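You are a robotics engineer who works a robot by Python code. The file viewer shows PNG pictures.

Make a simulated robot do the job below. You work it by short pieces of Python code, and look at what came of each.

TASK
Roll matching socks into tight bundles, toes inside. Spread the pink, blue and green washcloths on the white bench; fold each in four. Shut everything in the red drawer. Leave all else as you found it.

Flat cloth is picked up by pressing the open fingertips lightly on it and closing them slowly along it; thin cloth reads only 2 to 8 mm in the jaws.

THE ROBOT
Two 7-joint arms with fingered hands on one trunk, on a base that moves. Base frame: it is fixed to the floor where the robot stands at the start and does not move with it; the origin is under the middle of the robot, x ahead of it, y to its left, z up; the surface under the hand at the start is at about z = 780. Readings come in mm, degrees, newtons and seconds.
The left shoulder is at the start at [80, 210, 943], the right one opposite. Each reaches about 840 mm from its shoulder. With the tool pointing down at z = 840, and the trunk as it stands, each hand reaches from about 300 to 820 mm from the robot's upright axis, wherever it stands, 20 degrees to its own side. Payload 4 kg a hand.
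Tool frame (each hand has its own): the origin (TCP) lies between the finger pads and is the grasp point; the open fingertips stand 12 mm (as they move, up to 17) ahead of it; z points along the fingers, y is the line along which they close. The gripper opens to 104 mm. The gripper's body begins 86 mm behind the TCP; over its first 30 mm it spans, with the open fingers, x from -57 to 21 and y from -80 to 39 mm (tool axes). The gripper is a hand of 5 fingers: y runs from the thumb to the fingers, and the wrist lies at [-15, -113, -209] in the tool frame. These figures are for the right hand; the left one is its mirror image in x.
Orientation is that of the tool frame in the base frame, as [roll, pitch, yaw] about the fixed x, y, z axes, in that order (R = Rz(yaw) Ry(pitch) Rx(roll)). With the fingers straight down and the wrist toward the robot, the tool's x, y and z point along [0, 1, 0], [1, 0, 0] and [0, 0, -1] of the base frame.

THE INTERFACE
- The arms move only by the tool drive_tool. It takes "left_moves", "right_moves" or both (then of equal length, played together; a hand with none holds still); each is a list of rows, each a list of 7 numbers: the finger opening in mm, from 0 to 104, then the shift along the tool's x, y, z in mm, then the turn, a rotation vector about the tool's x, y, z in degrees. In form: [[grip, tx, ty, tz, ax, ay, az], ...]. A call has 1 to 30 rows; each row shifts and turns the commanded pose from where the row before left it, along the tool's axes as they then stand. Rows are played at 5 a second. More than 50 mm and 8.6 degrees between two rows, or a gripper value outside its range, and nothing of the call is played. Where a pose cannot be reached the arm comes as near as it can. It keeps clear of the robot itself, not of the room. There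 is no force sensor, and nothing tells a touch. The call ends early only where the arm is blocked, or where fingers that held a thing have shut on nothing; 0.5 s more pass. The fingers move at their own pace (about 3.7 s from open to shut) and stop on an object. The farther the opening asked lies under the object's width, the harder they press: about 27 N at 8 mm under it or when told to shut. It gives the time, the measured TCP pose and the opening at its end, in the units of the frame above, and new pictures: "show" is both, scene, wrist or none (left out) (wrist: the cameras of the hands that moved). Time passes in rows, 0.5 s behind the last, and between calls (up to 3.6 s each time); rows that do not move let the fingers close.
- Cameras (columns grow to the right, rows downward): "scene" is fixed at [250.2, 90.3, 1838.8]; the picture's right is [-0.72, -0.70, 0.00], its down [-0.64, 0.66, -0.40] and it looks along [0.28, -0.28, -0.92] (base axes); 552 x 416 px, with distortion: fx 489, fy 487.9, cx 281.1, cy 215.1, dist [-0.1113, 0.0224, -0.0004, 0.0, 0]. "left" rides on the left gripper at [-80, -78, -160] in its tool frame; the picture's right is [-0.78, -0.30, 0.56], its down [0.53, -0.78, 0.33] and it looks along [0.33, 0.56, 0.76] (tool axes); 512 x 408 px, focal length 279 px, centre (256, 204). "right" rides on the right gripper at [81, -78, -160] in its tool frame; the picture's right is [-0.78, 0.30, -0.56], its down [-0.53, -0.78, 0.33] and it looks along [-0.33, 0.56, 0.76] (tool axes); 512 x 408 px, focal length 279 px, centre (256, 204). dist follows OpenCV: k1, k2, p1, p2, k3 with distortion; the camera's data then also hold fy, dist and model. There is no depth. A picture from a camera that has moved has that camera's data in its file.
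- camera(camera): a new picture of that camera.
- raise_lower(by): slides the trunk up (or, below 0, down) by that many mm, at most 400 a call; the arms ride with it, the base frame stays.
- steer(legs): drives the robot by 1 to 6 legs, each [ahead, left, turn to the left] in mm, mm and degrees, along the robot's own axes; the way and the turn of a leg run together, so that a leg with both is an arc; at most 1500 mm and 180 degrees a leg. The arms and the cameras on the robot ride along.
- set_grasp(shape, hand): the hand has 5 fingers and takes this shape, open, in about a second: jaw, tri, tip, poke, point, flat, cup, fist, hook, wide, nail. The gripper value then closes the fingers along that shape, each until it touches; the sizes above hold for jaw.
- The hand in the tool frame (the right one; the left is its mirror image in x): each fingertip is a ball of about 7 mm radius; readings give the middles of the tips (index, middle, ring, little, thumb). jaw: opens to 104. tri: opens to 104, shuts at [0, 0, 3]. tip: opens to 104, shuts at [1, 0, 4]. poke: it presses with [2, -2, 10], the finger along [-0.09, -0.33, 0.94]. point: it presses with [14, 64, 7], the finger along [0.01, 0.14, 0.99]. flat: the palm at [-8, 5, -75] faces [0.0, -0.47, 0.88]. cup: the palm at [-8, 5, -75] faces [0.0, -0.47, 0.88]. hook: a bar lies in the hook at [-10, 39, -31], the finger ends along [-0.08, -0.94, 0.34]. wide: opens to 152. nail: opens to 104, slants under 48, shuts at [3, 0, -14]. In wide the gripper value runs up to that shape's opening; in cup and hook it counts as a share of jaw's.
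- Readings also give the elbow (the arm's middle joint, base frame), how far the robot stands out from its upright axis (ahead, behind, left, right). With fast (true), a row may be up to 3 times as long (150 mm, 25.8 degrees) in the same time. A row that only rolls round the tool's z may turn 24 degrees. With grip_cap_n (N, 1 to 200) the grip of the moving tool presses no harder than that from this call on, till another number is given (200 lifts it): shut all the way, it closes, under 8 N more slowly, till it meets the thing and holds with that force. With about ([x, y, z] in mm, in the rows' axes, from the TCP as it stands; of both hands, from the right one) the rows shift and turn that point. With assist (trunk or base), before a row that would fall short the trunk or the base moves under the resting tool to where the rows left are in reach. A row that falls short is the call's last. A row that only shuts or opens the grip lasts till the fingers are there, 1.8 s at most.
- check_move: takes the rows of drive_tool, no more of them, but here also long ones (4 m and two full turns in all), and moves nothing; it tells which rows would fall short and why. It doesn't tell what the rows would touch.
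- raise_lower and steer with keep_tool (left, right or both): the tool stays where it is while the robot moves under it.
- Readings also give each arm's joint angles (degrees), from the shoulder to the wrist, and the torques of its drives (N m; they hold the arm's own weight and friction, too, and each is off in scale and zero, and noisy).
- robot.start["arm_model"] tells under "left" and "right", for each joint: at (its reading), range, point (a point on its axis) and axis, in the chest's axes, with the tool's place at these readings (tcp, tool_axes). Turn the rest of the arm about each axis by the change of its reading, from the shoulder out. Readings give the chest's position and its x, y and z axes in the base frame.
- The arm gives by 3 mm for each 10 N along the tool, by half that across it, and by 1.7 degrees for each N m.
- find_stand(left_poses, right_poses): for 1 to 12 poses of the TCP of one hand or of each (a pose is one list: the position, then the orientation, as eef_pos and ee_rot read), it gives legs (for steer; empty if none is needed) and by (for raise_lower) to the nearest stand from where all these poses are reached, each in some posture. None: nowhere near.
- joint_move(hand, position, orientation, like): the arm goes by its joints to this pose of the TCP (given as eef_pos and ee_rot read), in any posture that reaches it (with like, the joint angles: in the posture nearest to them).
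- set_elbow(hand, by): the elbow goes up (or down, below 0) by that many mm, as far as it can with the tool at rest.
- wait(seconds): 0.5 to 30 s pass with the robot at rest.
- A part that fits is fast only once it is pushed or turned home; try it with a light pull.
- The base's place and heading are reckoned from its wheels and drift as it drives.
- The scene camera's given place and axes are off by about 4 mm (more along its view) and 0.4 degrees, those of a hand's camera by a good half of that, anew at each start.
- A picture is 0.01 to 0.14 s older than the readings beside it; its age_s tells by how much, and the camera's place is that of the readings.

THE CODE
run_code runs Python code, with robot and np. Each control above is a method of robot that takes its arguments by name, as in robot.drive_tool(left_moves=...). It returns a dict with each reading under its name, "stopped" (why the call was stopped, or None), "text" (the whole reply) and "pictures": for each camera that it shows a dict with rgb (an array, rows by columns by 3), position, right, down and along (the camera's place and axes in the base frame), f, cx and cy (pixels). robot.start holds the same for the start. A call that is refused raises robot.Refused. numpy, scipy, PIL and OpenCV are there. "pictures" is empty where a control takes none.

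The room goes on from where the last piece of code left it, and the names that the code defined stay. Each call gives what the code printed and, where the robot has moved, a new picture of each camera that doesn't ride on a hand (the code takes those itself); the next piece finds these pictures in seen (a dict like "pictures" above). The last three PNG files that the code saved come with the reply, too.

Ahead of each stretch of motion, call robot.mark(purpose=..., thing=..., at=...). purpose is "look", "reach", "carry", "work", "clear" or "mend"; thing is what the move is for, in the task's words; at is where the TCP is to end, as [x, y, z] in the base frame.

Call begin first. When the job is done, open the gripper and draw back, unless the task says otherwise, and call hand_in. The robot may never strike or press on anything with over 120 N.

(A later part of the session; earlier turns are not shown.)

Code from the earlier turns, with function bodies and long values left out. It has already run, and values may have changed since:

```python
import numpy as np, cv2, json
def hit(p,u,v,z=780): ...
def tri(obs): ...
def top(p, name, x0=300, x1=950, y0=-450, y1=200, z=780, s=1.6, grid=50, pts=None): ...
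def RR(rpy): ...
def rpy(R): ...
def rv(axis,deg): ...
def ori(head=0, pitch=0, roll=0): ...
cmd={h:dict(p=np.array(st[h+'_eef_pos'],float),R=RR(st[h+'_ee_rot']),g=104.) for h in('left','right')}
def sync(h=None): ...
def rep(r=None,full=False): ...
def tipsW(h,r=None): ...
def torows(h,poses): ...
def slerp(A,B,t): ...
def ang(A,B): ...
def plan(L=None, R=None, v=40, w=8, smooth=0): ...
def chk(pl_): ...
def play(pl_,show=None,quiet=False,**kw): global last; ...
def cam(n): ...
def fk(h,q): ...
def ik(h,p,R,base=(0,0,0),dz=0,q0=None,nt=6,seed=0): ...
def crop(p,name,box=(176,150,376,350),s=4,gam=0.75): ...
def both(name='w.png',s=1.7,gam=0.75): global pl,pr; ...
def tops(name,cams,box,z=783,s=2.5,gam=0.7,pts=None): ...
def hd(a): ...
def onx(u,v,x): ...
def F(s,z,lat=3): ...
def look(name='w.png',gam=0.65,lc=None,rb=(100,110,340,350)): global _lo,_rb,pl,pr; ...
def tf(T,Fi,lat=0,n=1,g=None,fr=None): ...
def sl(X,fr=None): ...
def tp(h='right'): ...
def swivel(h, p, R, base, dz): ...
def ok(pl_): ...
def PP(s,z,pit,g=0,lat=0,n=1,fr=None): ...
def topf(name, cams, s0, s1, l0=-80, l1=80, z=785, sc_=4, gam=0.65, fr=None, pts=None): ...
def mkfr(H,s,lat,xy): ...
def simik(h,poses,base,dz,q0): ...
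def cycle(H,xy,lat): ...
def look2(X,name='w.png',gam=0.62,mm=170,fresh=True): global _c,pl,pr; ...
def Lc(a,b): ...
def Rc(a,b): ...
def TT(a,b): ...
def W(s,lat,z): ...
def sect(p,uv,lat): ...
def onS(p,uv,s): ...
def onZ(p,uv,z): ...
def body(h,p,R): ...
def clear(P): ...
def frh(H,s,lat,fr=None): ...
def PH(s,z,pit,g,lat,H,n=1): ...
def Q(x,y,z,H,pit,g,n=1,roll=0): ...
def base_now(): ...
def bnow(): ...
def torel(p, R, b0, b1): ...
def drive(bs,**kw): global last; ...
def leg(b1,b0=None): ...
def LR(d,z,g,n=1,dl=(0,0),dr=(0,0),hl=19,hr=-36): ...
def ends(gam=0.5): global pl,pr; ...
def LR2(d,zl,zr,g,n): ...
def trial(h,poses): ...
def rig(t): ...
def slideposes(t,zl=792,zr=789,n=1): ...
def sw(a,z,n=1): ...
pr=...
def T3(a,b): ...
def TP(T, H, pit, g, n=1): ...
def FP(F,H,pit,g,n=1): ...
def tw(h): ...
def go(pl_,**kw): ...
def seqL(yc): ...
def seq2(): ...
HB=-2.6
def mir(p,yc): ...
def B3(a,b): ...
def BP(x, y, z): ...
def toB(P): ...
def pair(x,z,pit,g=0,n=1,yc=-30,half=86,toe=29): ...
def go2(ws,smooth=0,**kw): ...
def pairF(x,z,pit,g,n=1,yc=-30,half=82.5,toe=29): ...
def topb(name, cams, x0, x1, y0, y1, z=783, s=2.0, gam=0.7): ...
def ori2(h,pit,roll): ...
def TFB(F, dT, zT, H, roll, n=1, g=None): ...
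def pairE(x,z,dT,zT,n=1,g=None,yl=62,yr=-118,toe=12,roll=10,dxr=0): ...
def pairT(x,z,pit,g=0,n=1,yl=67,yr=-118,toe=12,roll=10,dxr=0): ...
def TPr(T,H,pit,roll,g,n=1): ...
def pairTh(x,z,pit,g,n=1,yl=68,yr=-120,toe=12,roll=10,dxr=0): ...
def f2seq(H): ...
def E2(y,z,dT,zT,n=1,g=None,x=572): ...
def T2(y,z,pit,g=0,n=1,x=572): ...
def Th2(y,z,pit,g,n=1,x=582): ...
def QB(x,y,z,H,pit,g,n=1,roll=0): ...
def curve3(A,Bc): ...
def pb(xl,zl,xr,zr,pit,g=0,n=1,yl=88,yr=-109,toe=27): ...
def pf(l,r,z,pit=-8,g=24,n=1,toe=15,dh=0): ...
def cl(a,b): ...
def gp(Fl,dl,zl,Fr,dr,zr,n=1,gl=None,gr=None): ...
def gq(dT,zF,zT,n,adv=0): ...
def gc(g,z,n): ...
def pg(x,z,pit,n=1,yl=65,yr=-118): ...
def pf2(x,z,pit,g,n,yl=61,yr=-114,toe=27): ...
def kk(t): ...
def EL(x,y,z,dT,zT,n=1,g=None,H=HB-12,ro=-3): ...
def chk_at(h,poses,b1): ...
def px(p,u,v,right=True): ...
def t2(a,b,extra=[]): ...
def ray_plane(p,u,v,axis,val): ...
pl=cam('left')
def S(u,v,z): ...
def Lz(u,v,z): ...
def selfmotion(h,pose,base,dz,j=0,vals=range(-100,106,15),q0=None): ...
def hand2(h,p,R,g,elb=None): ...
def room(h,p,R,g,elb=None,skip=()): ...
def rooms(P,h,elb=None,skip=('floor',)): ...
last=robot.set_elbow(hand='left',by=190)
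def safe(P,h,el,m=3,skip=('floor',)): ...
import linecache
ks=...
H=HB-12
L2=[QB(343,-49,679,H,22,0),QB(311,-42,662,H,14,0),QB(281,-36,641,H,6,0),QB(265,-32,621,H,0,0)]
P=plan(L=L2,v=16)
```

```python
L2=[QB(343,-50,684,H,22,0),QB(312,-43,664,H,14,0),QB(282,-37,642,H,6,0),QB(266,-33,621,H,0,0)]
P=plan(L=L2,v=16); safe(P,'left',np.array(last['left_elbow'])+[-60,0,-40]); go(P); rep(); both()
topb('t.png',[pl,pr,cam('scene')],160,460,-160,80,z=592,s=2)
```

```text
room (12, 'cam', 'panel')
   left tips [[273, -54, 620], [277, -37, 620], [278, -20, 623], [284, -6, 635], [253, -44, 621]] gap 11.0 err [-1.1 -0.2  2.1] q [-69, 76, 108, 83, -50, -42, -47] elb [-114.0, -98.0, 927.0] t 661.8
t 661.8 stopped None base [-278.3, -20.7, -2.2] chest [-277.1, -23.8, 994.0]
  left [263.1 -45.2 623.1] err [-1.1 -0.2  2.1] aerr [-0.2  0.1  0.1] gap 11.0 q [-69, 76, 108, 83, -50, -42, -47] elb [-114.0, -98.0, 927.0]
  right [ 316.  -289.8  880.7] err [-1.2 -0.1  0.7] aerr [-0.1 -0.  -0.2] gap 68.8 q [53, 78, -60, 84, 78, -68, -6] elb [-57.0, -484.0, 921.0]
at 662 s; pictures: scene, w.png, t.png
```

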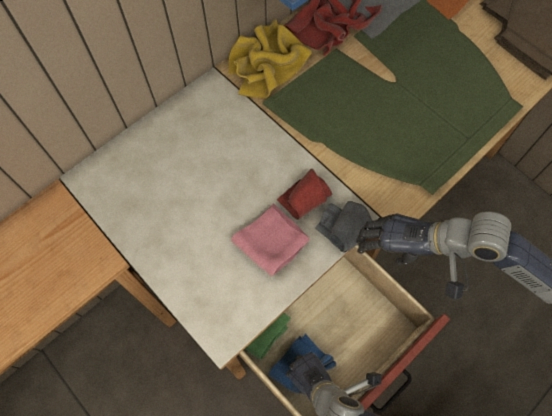

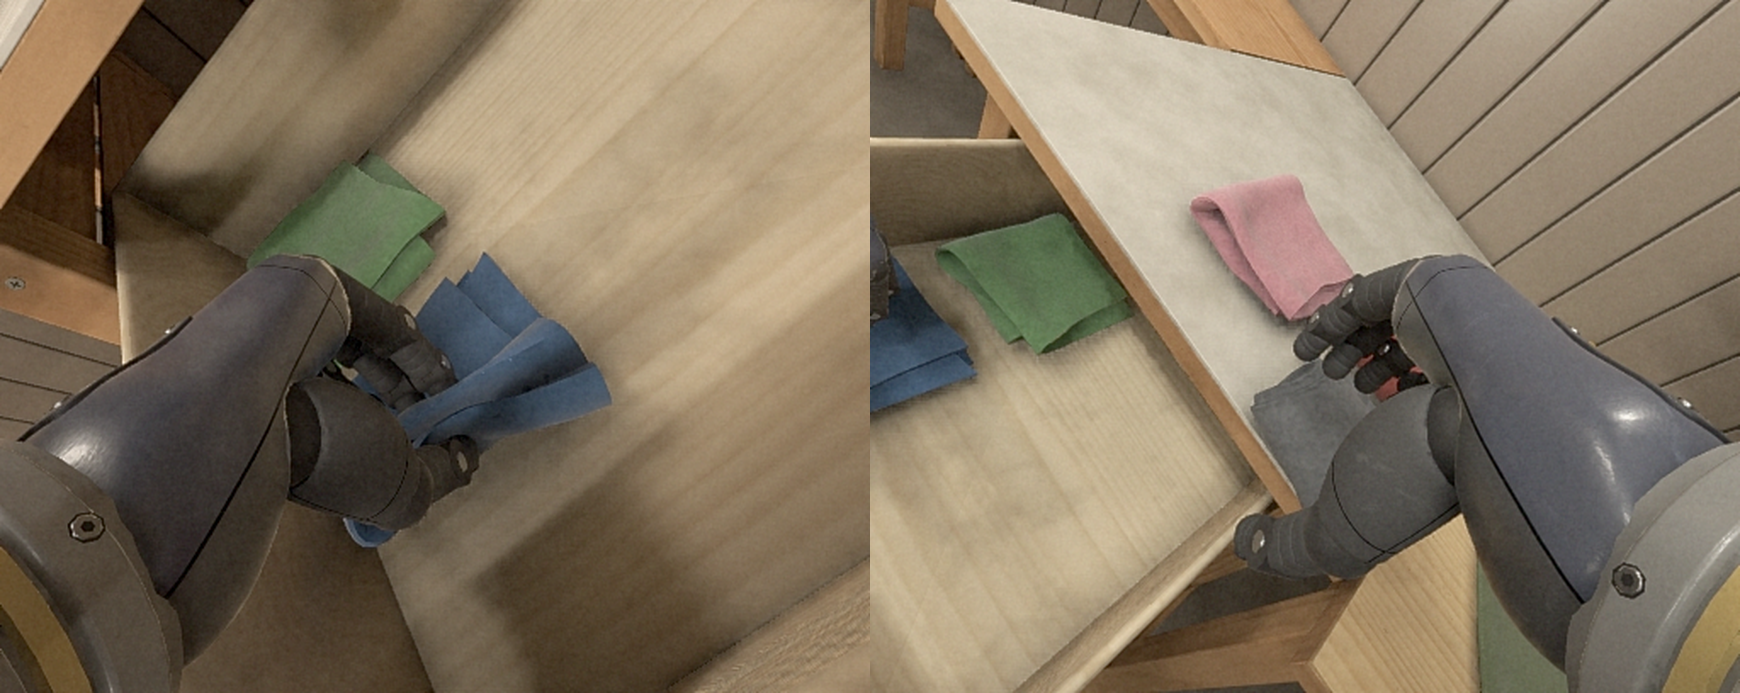

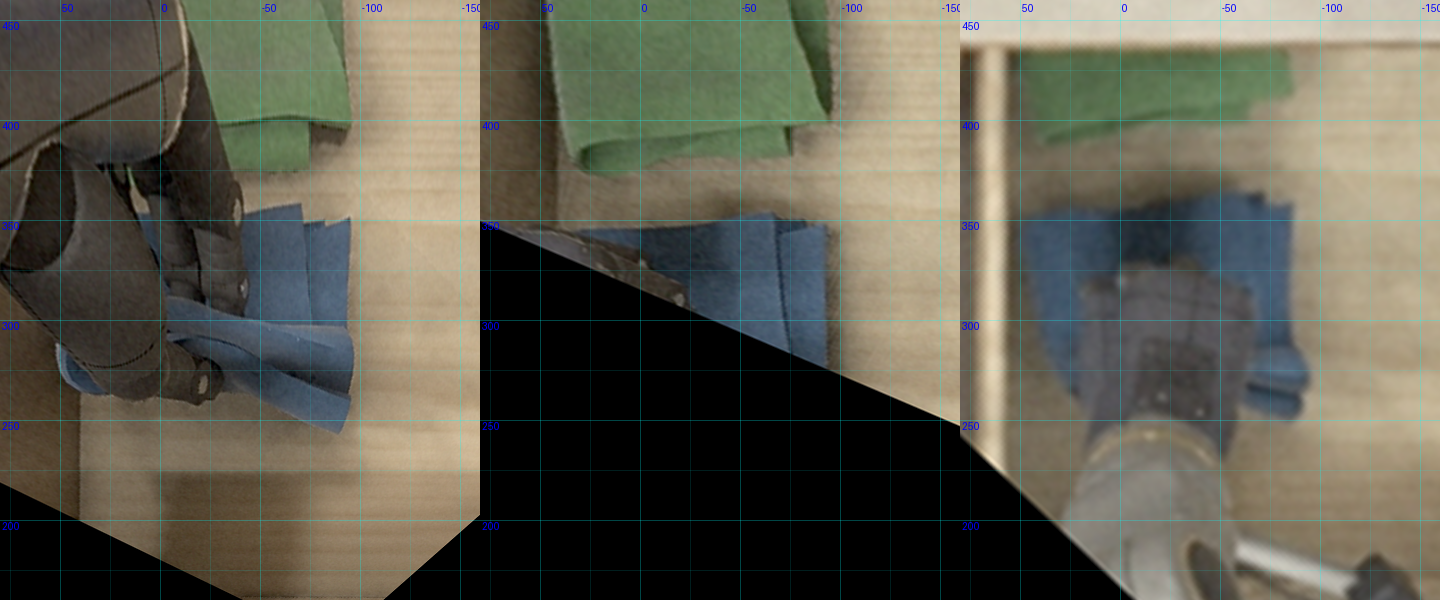

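```python
robot.mark(purpose='clear',thing='blue washcloth',at=BP(238,-29,626).tolist())
el=np.array(last['left_elbow'])
L2=[FP(BP(274,-35,619),H,-4,18,3),FP(BP(272,-35,615),H,-12,44,5),FP(BP(271,-35,615),H,-16,60,3)]
P=plan(L=L2); safe(P,'left',el+[0,0,-10]); go(P); rep(); both()
topb('t.png',[pl,pr,cam('scene')],160,460,-160,80,z=598,s=2)
```

```text
room (14, 'cam', 'panel')
   left tips [[266, -53, 617], [269, -37, 618], [276, -20, 621], [285, -8, 632], [199, -28, 638]] gap 58.4 err [-1.5 -0.   2.3] q [-64, 81, 106, 78, -72, -54, -33] elb [-89.0, -95.0, 955.0] t 664.4
t 664.4 stopped None base [-278.3, -20.7, -2.2] chest [-277.1, -23.8, 995.2]
  left [234.2 -38.6 631.2] err [-1.5 -0.   2.3] aerr [ 0.  -0.3  0.2] gap 58.4 q [-64, 81, 106, 78, -72, -54, -33] elb [-89.0, -95.0, 955.0]
  right [ 315.9 -289.8  880.6] err [-1.3 -0.1  0.6] aerr [-0.1 -0.  -0.2] gap 68.8 q [53, 78, -60, 84, 78, -68, -6] elb [-57.0, -484.0, 921.0]
at 664 s; pictures: scene, w.png, t.png
```

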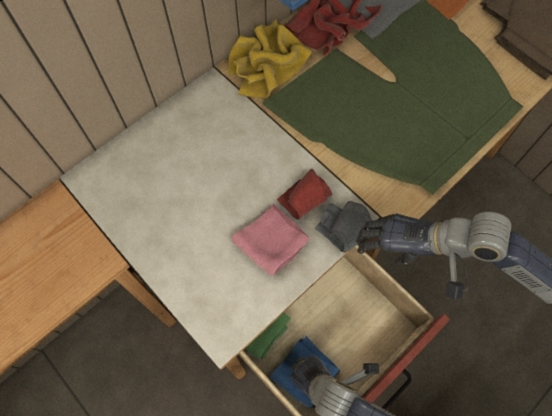

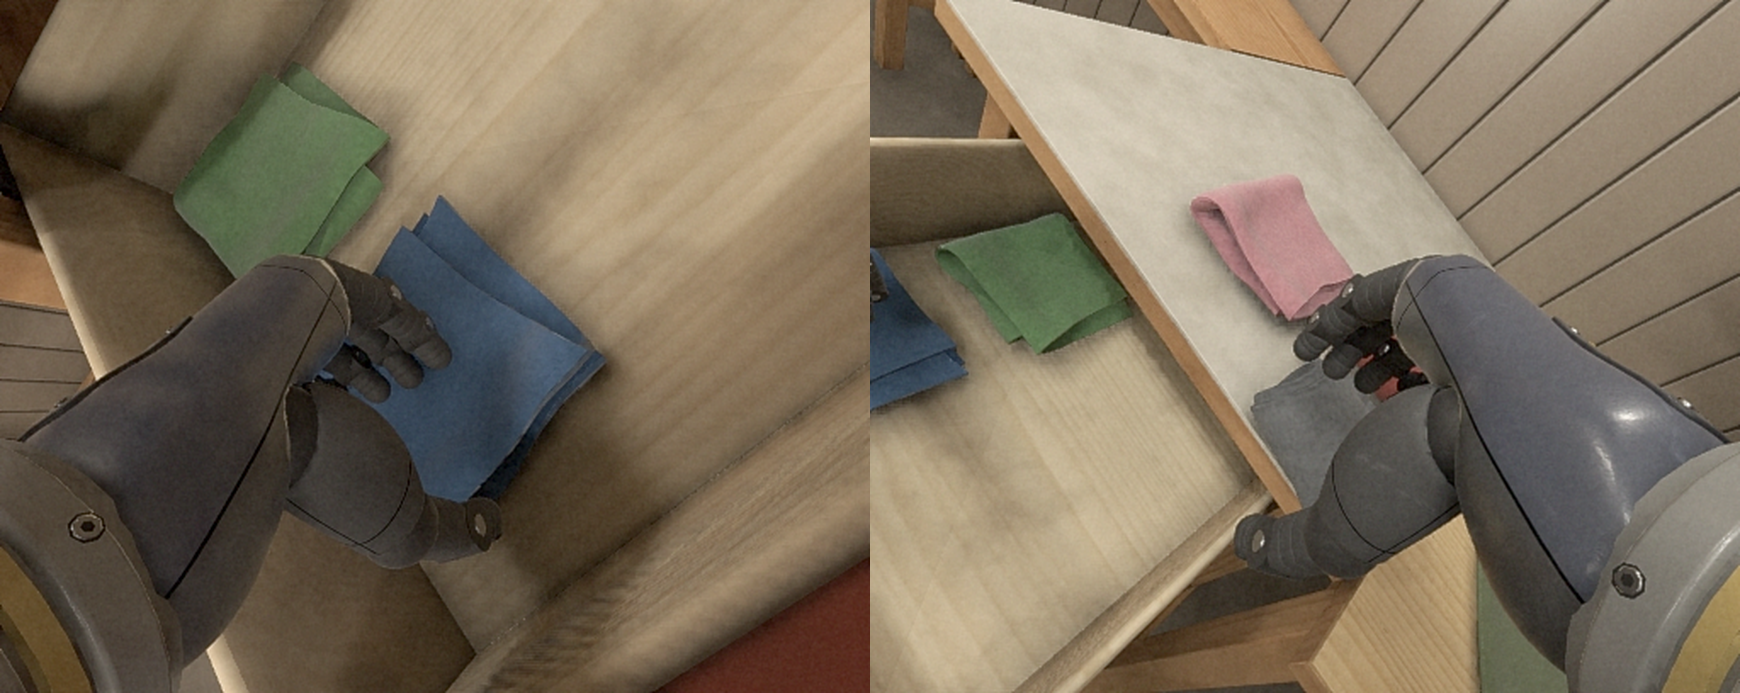

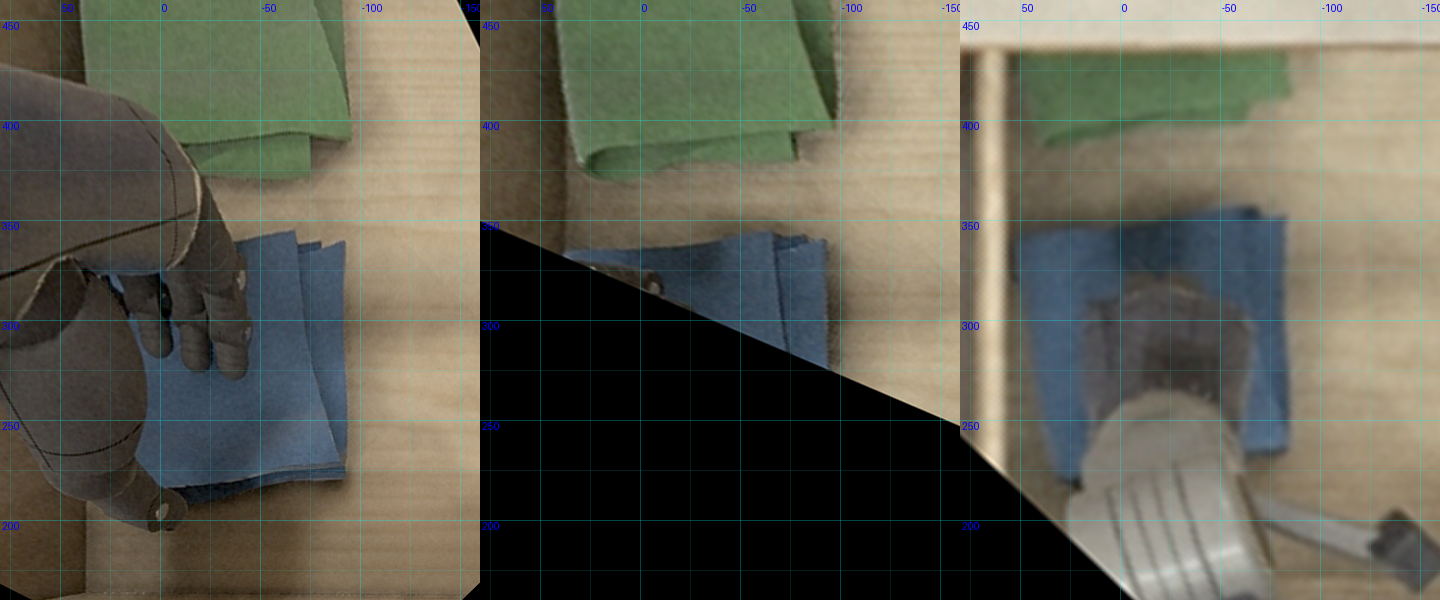

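```python
topb('t.png',[pr,cam('scene')],360,660,-390,-50,z=795,s=2.2)
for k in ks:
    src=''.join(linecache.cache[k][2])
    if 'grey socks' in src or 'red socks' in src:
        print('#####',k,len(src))
```

```text
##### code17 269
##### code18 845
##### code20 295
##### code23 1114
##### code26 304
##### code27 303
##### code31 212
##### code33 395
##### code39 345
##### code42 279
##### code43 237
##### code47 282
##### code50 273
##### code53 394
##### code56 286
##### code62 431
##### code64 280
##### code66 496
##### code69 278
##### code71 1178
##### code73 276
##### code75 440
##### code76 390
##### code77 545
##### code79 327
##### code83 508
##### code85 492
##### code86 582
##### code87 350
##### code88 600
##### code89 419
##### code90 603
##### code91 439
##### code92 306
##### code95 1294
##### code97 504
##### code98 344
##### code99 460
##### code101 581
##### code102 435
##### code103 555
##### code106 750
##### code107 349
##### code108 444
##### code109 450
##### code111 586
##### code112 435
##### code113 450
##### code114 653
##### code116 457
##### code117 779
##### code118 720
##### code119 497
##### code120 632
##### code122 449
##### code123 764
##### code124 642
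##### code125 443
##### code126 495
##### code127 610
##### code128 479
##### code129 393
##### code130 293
at 664 s; pictures: t.png
```

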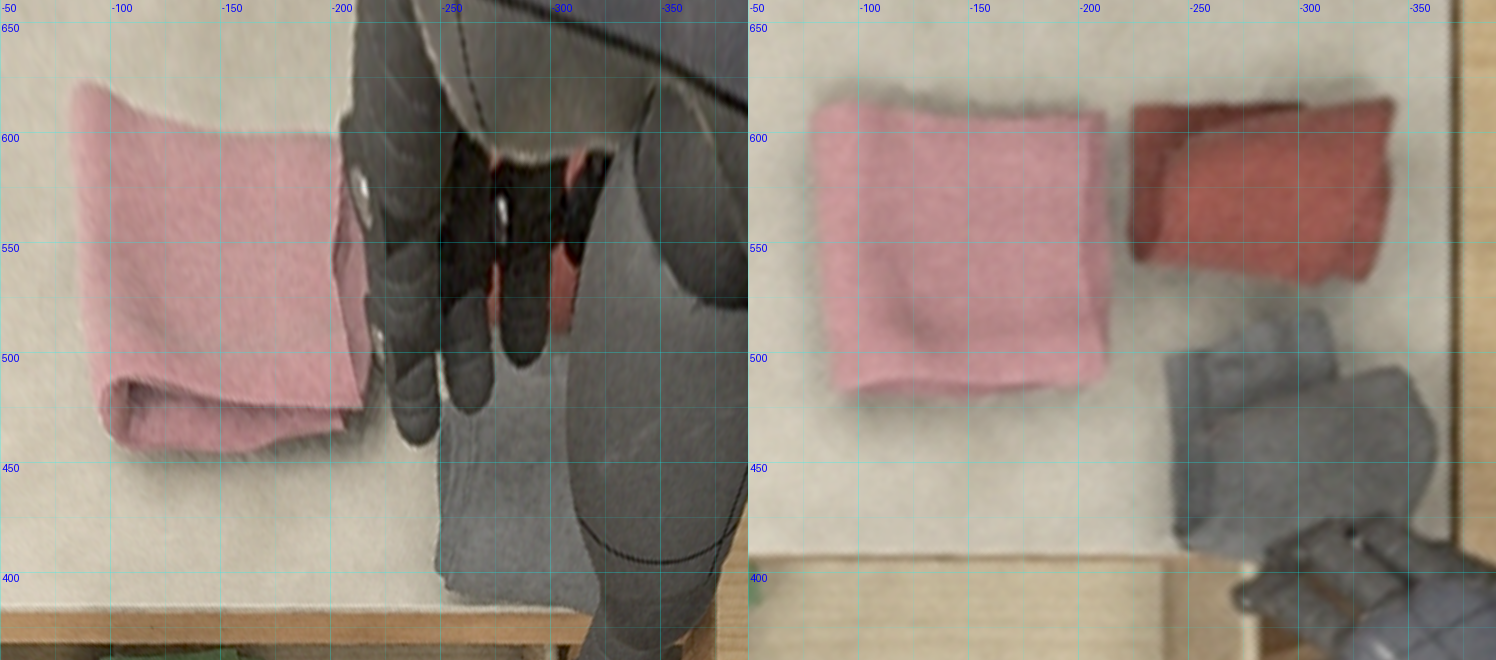

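```python
def ER(x,y,z,dT,zT,n=1,g=None,H=HB+8,ro=3): return TFB(BP(x,y,z),dT,zT,H,ro,n,g)
def vis(h,p,R,pts):
    sg=1 if h=='right' else -1
    c=np.asarray(p)+R@np.array([81*sg,-78,-160]); rt=R@np.array([-.78,.30*sg,-.56*sg]); dn=R@np.array([-.53*sg,-.78,.33]); al=R@np.array([-.33*sg,.56,.76])
    return [(int(256+279*((X-c)@rt)/((X-c)@al)),int(204+279*((X-c)@dn)/((X-c)@al))) for X in pts], np.round(toB(c))
pts=[BP(560,-290,810),BP(420,-300,810),BP(398,-158,790),BP(260,-200,600),BP(340,-255,610),BP(450,-170,590)]
for (x,y,z,Hh,pit) in((330,110,860,-35,20),(330,90,820,-45,10),(320,70,810,-45,15),(320,60,830,-50,5),(310,60,800,-50,15)):
    q=QB(x,y,z,HB+Hh,pit,50); print((x,y,z,Hh,pit),vis('left',q[0],q[1],pts), ok(plan(L=[QB(262,-28,675,HB-12,-5,55),QB(295,-5,765,HB-22,6,50),q])))
```

```text
(330, 110, 860, -35, 20) ([(342, 30), (429, -7), (397, 78), (585, 164), (515, 125), (414, 172)], array([179., 117., 984.])) True
(330, 90, 820, -45, 10) ([(259, 7), (339, -39), (321, 50), (492, 118), (430, 90), (349, 145)], array([199., 107., 964.])) True
(320, 70, 810, -45, 15) ([(260, 32), (333, -10), (312, 71), (491, 140), (429, 111), (348, 166)], array([180.,  95., 944.])) True
(320, 60, 830, -50, 5) ([(220, 23), (294, -19), (285, 73), (446, 126), (390, 99), (319, 154)], array([199.,  78., 983.])) True
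(310, 60, 800, -50, 15) ([(233, 48), (299, 5), (283, 82), (456, 141), (398, 117), (326, 173)], array([173.,  97., 934.])) True
at 664 s; pictures: scene
```

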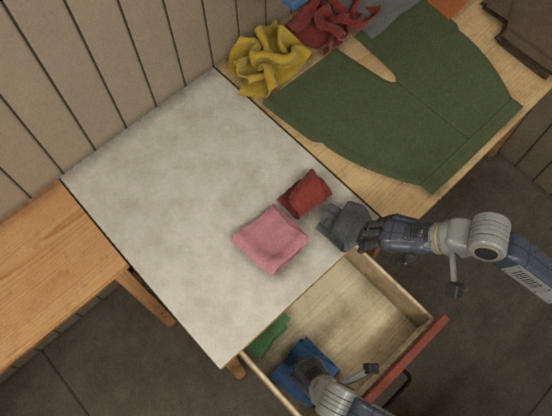

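```python
LP=QB(315,45,815,HB-48,27,50); print(vis('left',LP[0],LP[1],pts))
Y=-158; H=HB+8
Rs=[QB(420,-205,885,HB+17,9,52,3,roll=2),ER(505,Y,842,62,834,3),ER(516,Y,818,62,808,1),ER(516,Y,800,62,795,2)]
Ls=[QB(262,-28,680,HB-12,-5,55),QB(295,0,770,HB-28,10,50),QB(310,33,805,HB-42,22,50),LP]
P1=plan(L=Ls,R=Rs,smooth=1); print(ok(P1),clear(P1)); print(rooms(P1,'left',np.array(last['left_elbow'])))
R2=[ER(440,Y,800,62,795,5),ER(415,Y,800,60,776,3),ER(409,Y,800,42,763,3),ER(407,Y,800,23,766,3),ER(407,Y,800,22.5,777,2),
    QB(400,Y,818,H,38,0,2,3),QB(385,Y-5,862,H,28,0,3),QB(345,-175,860,H,18,0,2),QB(334,-185,755,H,15,0),QB(360,-178,692,H,26,0),QB(312,-182,664,H,14,0),QB(266,-186,621,H,0,0),
    FP(BP(271,-185,615),H,-16,60,3),QB(281,-180,599,H,1,16),QB(400,-175,599,H,11,12),QB(464,-172,599.5,H,19,10)]
Pa=plan(R=Rs+R2); print(ok(Pa))
Pb={'right':Pa['right'],'left':[LP[:3]]*len(Pa['right'])}; print(clear(Pb)); print(rooms(Pa,'right',None))
```

```text
([(273, 93), (336, 57), (314, 124), (501, 192), (436, 164), (357, 216)], array([160.,  96., 922.]))
True [198, 182, 172, 172, 163, 137, 128, 124, 118, 119, 120]
[(32, 'thumb', 'infront'), (35, 'fing', 'wl'), (32, 'fing', 'wl'), (35, 'tip', 'wl'), (43, 'fing', 'slab'), (40, 'fing', 'slab'), (46, 'fing', 'slab'), (48, 'tip', 'slab'), (51, 'tip', 'slab'), (54, 'tip', 'slab'), (58, 'tip', 'slab')]
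True
[242, 230, 208, 182, 158, 137, 123, 122, 120, 117, 115, 114, 114, 116, 117, 121, 127, 132, 137, 144, 148, 152, 156, 149, 143, 135, 130, 133, 138, 144, 156, 167, 159, 154, 152, 150, 157, 164, 171, 175, 178, 173, 168, 163, 165, 168, 172, 156, 144, 138, 138, 142]
[(98, 'tip', 'slab'), (96, 'thumb', 'slab'), (91, 'thumb', 'slab'), (76, 'thumb', 'slab'), (62, 'thumb', 'slab'), (47, 'thumb', 'slab'), (21, 'thumb', 'slab'), (15, 'thumb', 'slab'), (8, 'thumb', 'slab'), (8, 'thumb', 'slab'), (8, 'thumb', 'slab'), (8, 'thumb', 'slab'), (8, 'thumb', 'slab'), (12, 'tip', 'slab'), (12, 'tip', 'slab'), (12, 'tip', 'slab'), (12, 'tip', 'slab'), (12, 'tip', 'slab'), (12, 'tip', 'slab'), (12, 'tip', 'slab'), (12, 'tip', 'slab'), (11, 'thumb', 'slab'), (4, 'wrist', 'panel'), (5, 'thumb', 'slab'), (5, 'thumb', 'slab'), (9, 'thumb', 'slab'), (25, 'thumb', 'slab'), (40, 'thumb', 'slab'), (56, 'thumb', 'slab'), (71, 'thumb', 'slab'), (76, 'tip', 'slab'), (82, 'tip', 'slab'), (56, 'tip', 'slab'), (43, 'tip', 'slab'), (25, 'fing', 'slab'), (14, 'fing', 'slab'), (14, 'knuck', 'slab'), (31, 'knuck', 'slab'), (34, 'flange', 'panel'), (26, 'cam', 'panel'), (15, 'cam', 'panel'), (24, 'flange', 'panel'), (29, 'thumb', 'infront'), (26, 'thumb', 'infront'), (32, 'cam', 'panel'), (22, 'cam', 'panel'), (9, 'flange', 'panel'), (20, 'wrist', 'panel'), (39, 'wrist', 'panel'), (29, 'palm', 'slab'), (16, 'palm', 'slab'), (13, 'palm', 'slab')]
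at 664 s; pictures: scene
```

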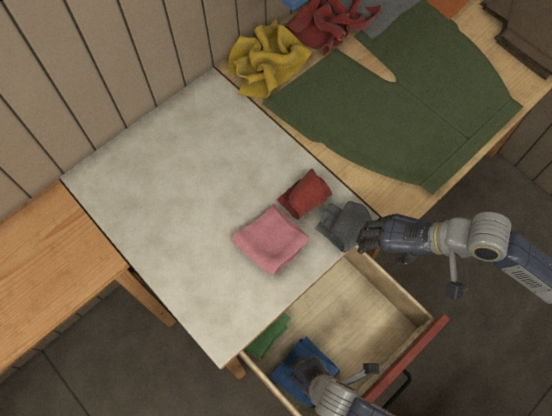

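```python
robot.mark(purpose='reach',thing='pink washcloth',at=BP(400,Y,785).tolist())
go(P1); rep(); both('g.png')
P=plan(R=[ER(440,Y,800,62,795,5),ER(415,Y,800,60,776,3)]); safe(P,'right',np.array(last['right_elbow'])+[-30,0,-60]); go(P); rep(); both()
topb('t.png',[pl,cam('scene')],330,660,-300,-20,z=795,s=2)
```

```text
left tips [[330, 4, 828], [342, 15, 828], [356, 26, 832], [364, 37, 845], [297, 53, 800]] gap 49.6 err [-1.7  0.3  2.1] q [-42, 90, 99, 91, -27, -93, -102] elb [11.0, -38.0, 999.0] t 667.1
   right tips [[508, -175, 803], [509, -193, 803], [510, -209, 806], [513, -224, 817], [446, -187, 797]] gap 47.3 err [-0.3 -0.1  2.4] q [15, 83, -68, 40, 59, -56, 18] elb [70.0, -339.0, 949.0] t 667.1
t 667.1 stopped None base [-278.3, -20.7, -2.2] chest [-276.5, -22.7, 994.2]
  left [315.   31.  817.1] err [-1.7  0.3  2.1] aerr [ 0.  -0.4 -0.3] gap 49.6 q [-42, 90, 99, 91, -27, -93, -102] elb [11.0, -38.0, 999.0]
  right [ 477.3 -184.4  803.1] err [-0.3 -0.1  2.4] aerr [-0.1 -0.4 -0.2] gap 47.3 q [15, 83, -68, 40, 59, -56, 18] elb [70.0, -339.0, 949.0]
room (8, 'thumb', 'slab')
   right tips [[406, -171, 802], [408, -187, 801], [409, -204, 804], [408, -221, 815], [347, -181, 777]] gap 49.4 err [-1.3  0.2  1.2] q [39, 68, -78, 88, 29, -52, 48] elb [-14.0, -433.0, 877.0] t 669.2
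t 669.2 stopped None base [-278.3, -20.7, -2.2] chest [-276.9, -23.0, 993.8]
  left [314.5  30.9 816.9] err [-2.2  0.2  1.9] aerr [ 0.  -0.2 -0.1] gap 49.6 q [-42, 91, 99, 91, -27, -93, -102] elb [12.0, -37.0, 1001.0]
  right [ 375.5 -179.6  792.3] err [-1.3  0.2  1.2] aerr [ 0.2 -0.2 -0.2] gap 49.4 q [39, 68, -78, 88, 29, -52, 48] elb [-14.0, -433.0, 877.0]
at 669 s; pictures: scene, g.png, w.png, t.png
```

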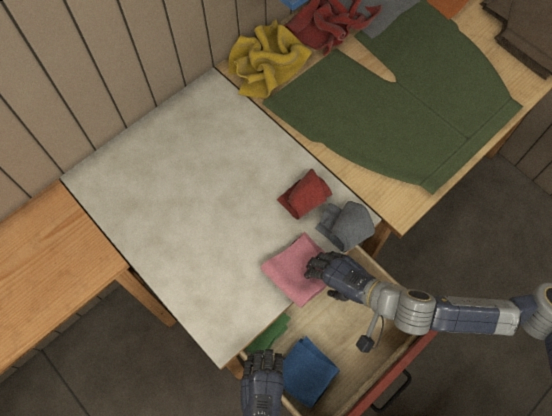

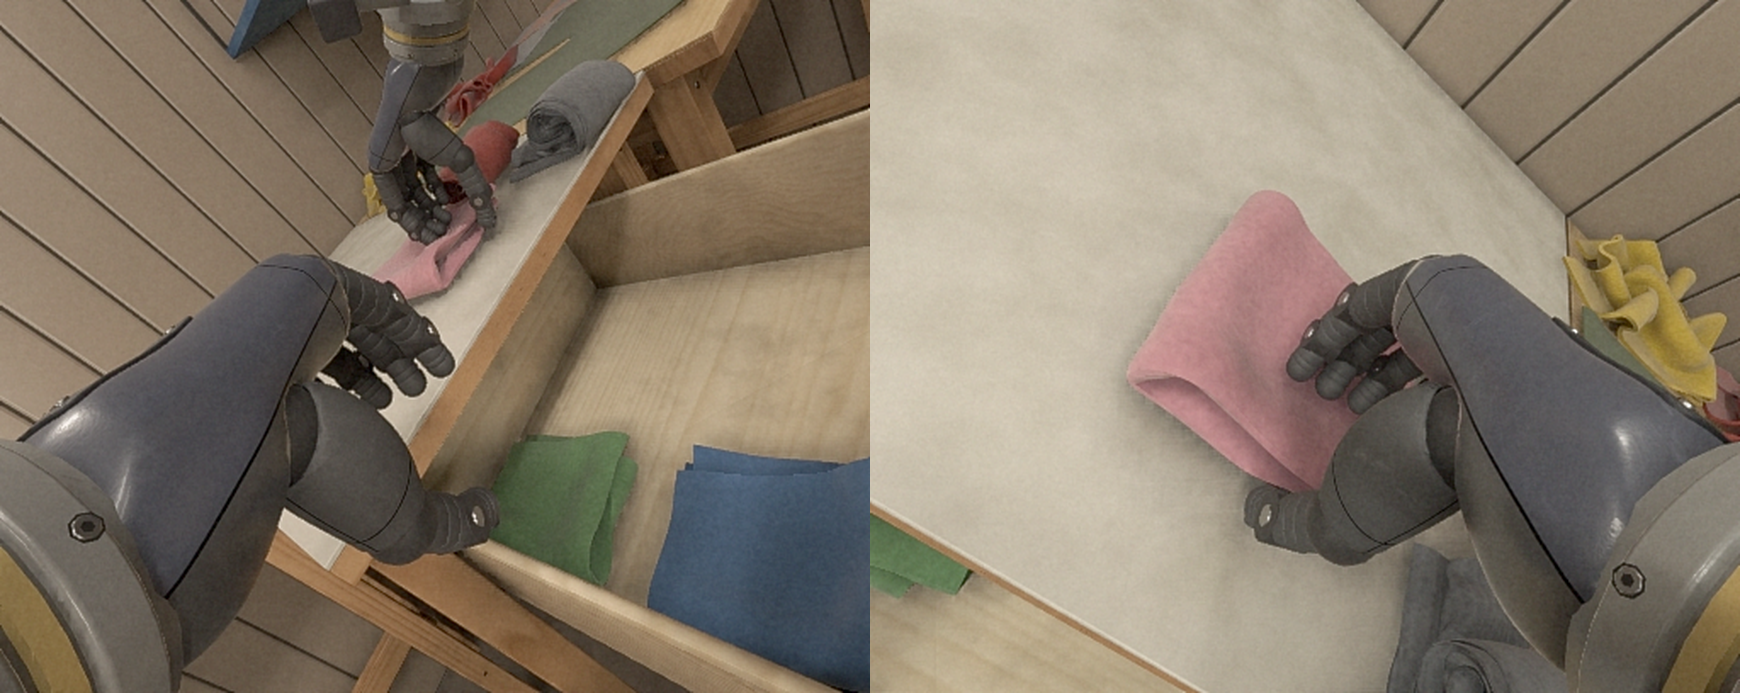

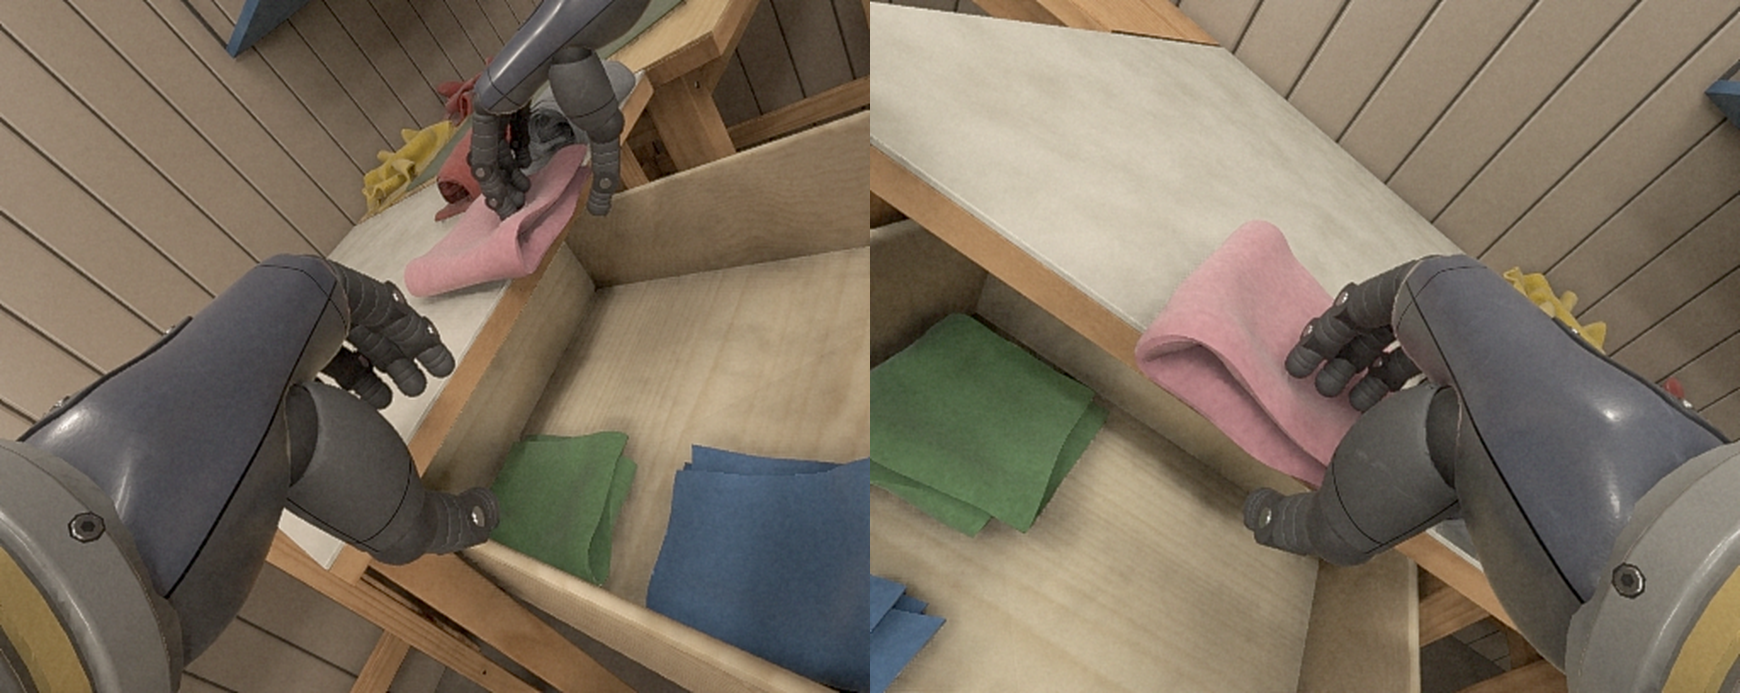

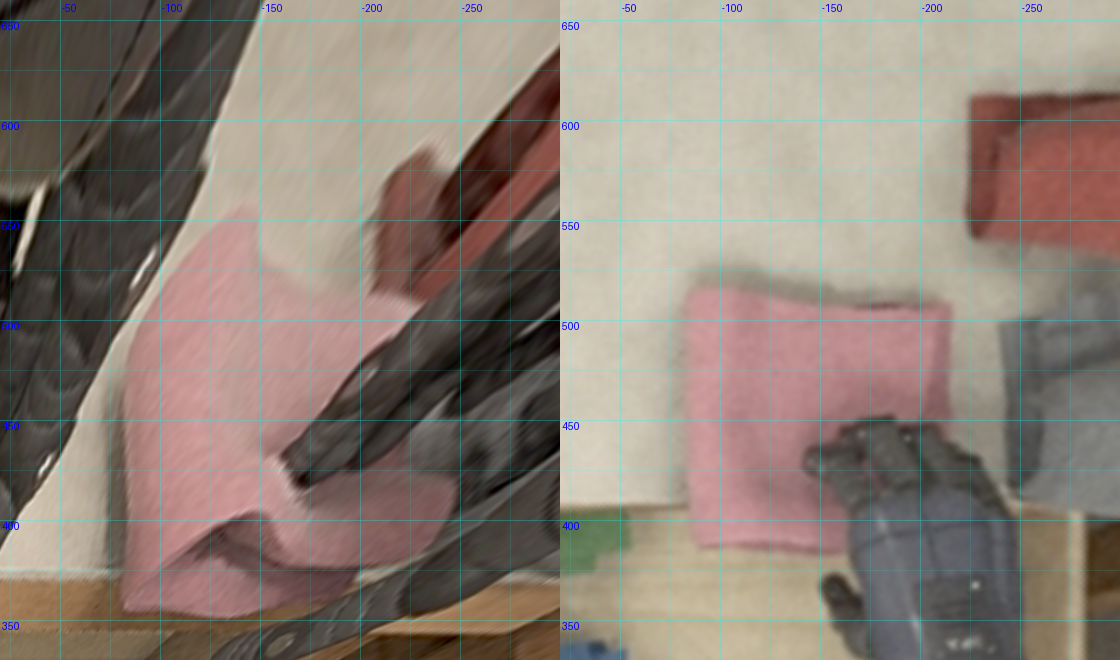

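```python
P=plan(R=[ER(409,Y,800,44,764,3),ER(406,Y,800,25,768,3)]); safe(P,'right',np.array([-70,-450,780]),m=2); go(P); rep(); look2(BP(390,-160,785),mm=170)
print([np.round(toB(t)) for t in tipsW('right')])
```

```text
room (8, 'thumb', 'slab')
   right tips [[395, -170, 802], [399, -187, 803], [398, -204, 802], [390, -221, 810], [376, -178, 778]] gap 29.8 err [-1.6  0.1  1. ] q [44, 35, -70, 90, -30, -22, 64] elb [-105.0, -369.0, 746.0] t 670.8
t 670.8 stopped None base [-278.3, -20.7, -2.2] chest [-277.1, -22.8, 994.5]
  left [314.8  31.1 817.3] err [-1.9  0.4  2.3] aerr [ 0.1 -0.3 -0.1] gap 49.6 q [-41, 91, 99, 91, -27, -93, -102] elb [12.0, -37.0, 1001.0]
  right [ 382.1 -177.7  787.3] err [-1.6  0.1  1. ] aerr [-0.4 -0.1 -0.1] gap 29.8 q [44, 35, -70, 90, -30, -22, 64] elb [-105.0, -369.0, 746.0]
[array([ 403., -152.,  802.]), array([ 407., -169.,  803.]), array([ 407., -185.,  802.]), array([ 400., -203.,  810.]), array([ 384., -160.,  778.])]
at 671 s; pictures: scene, w.png
```

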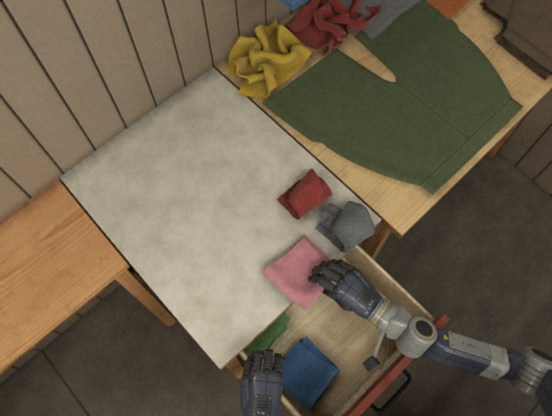

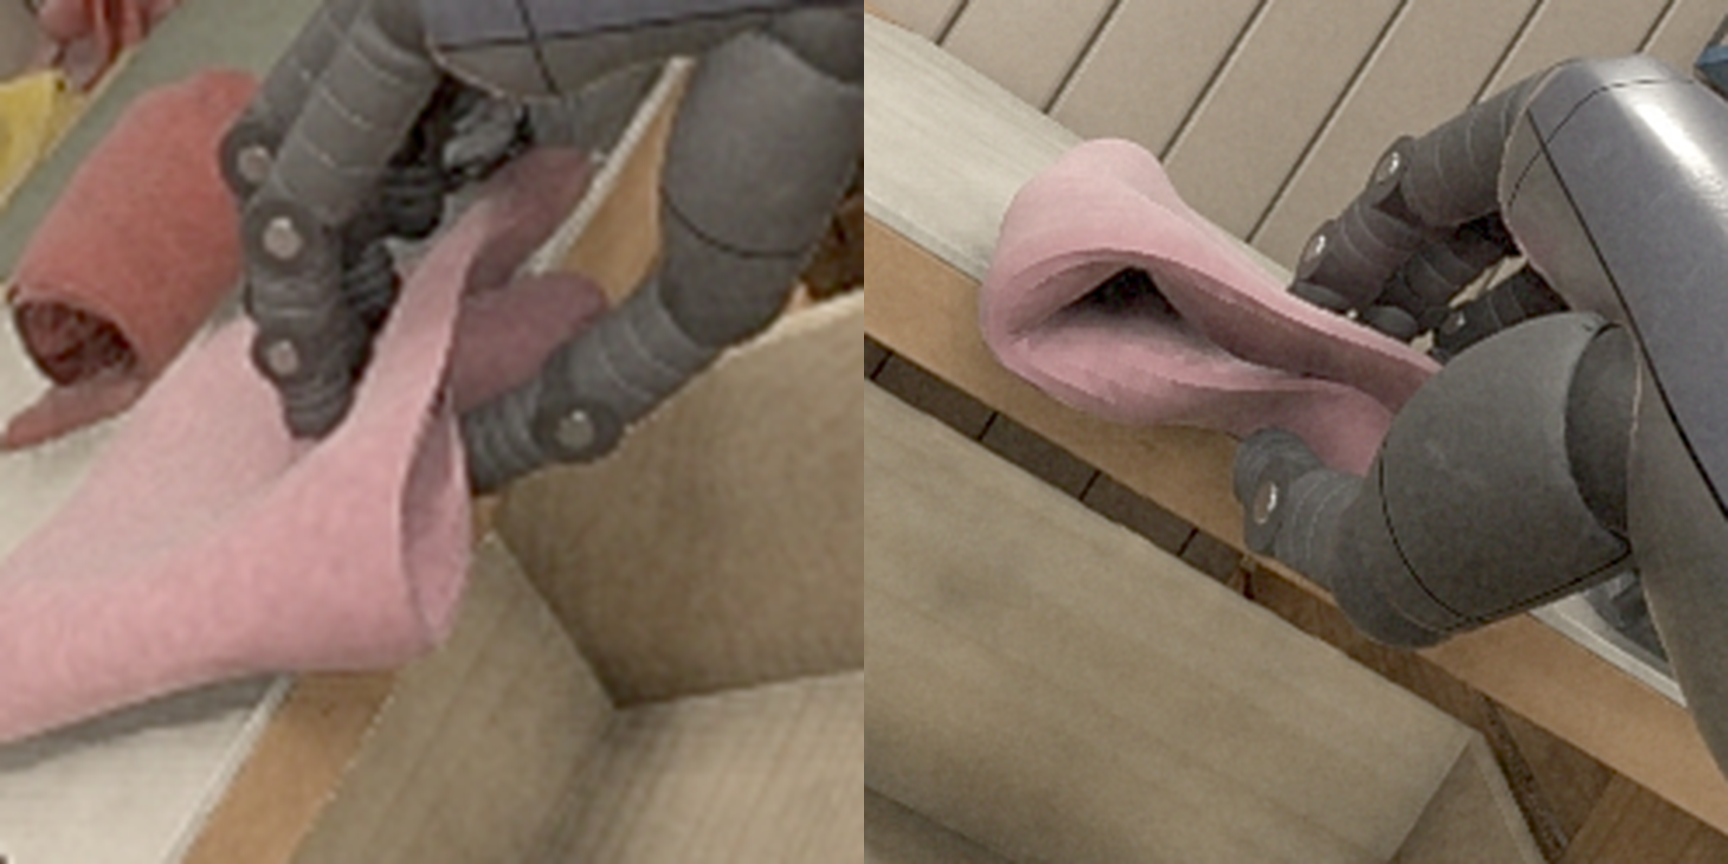

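```python
c=toB(cmd['right']['p']); print(c,cmd['right']['g'])
go(plan(R=[(BP(c[0]+2,c[1],795),ori(H,42,3),0,4),(None,None,0,2)])); print(last['right_finger_gap'],last['right_elbow'])
look2(BP(390,-160,795),name='g.png',mm=170)
assert last['right_finger_gap']>5
robot.mark(purpose='carry',thing='pink washcloth',at=BP(334,-178,815).tolist())
Rs=[(BP(c[0]+4,c[1],818),ori(H,38,3),0,2),(BP(385,c[1]-2,862),ori(H,28,1),0,3),QB(345,-172,860,H,18,0,2),QB(332,-178,815,H,14,0,3)]
P=plan(R=Rs,smooth=1); print(clear(P)); go(P); rep(full=True); both()
```

```text
[ 391.4 -160.3  786.3] 25.607881008493905
   right tips [[397, -171, 804], [399, -187, 804], [399, -205, 803], [392, -221, 813], [378, -178, 788]] gap 15.7 err [-1.1  0.1  1.3] q [43, 52, -77, 92, -4, -37, 57] elb [-59.0, -415.0, 806.0] t 673.0
15.7 [-59.0, -415.0, 806.0]
[135, 135, 137, 141, 147, 155, 161, 162, 159, 158]
   right tips [[335, -184, 814], [336, -202, 814], [333, -218, 816], [333, -234, 829], [312, -193, 810]] gap 10.1 err [-1.3  0.7  0.3] q [42, 75, -77, 97, 40, -67, 46] elb [-16.0, -451.0, 913.0] t 675.7
t 675.7 stopped None base [-278.3, -20.7, -2.2] chest [-276.7, -23.0, 995.3]
  left [314.9  31.  817.6] err [-1.8  0.3  2.6] aerr [ 0.1 -0.3 -0.1] gap 49.6 q [-42, 91, 99, 91, -27, -93, -102] elb [12.0, -37.0, 1002.0]
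    tips [[-5.7, 31.9, 4.0], [10.7, 31.4, 3.9], [28.2, 33.2, 0.4], [42.4, 35.7, -12.4], [0.1, -33.4, 2.6]] tau [-0.32, 12.9, -4.6, 0.06, 1.24, -0.2, -0.06]
  right [ 322.3 -192.2  815.3] err [-1.3  0.7  0.3] aerr [-0.3 -0.1  0. ] gap 10.1 q [42, 75, -77, 97, 40, -67, 46] elb [-16.0, -451.0, 913.0]
    tips [[6.6, 12.3, 4.4], [-11.4, 11.9, 4.4], [-26.4, 7.7, 1.7], [-43.2, 9.9, -11.3], [0.6, -11.6, 2.6]] tau [0.27, 11.15, 6.44, 1.11, -1.03, 0.58, 0.12]
at 676 s; pictures: scene, g.png, w.png
```

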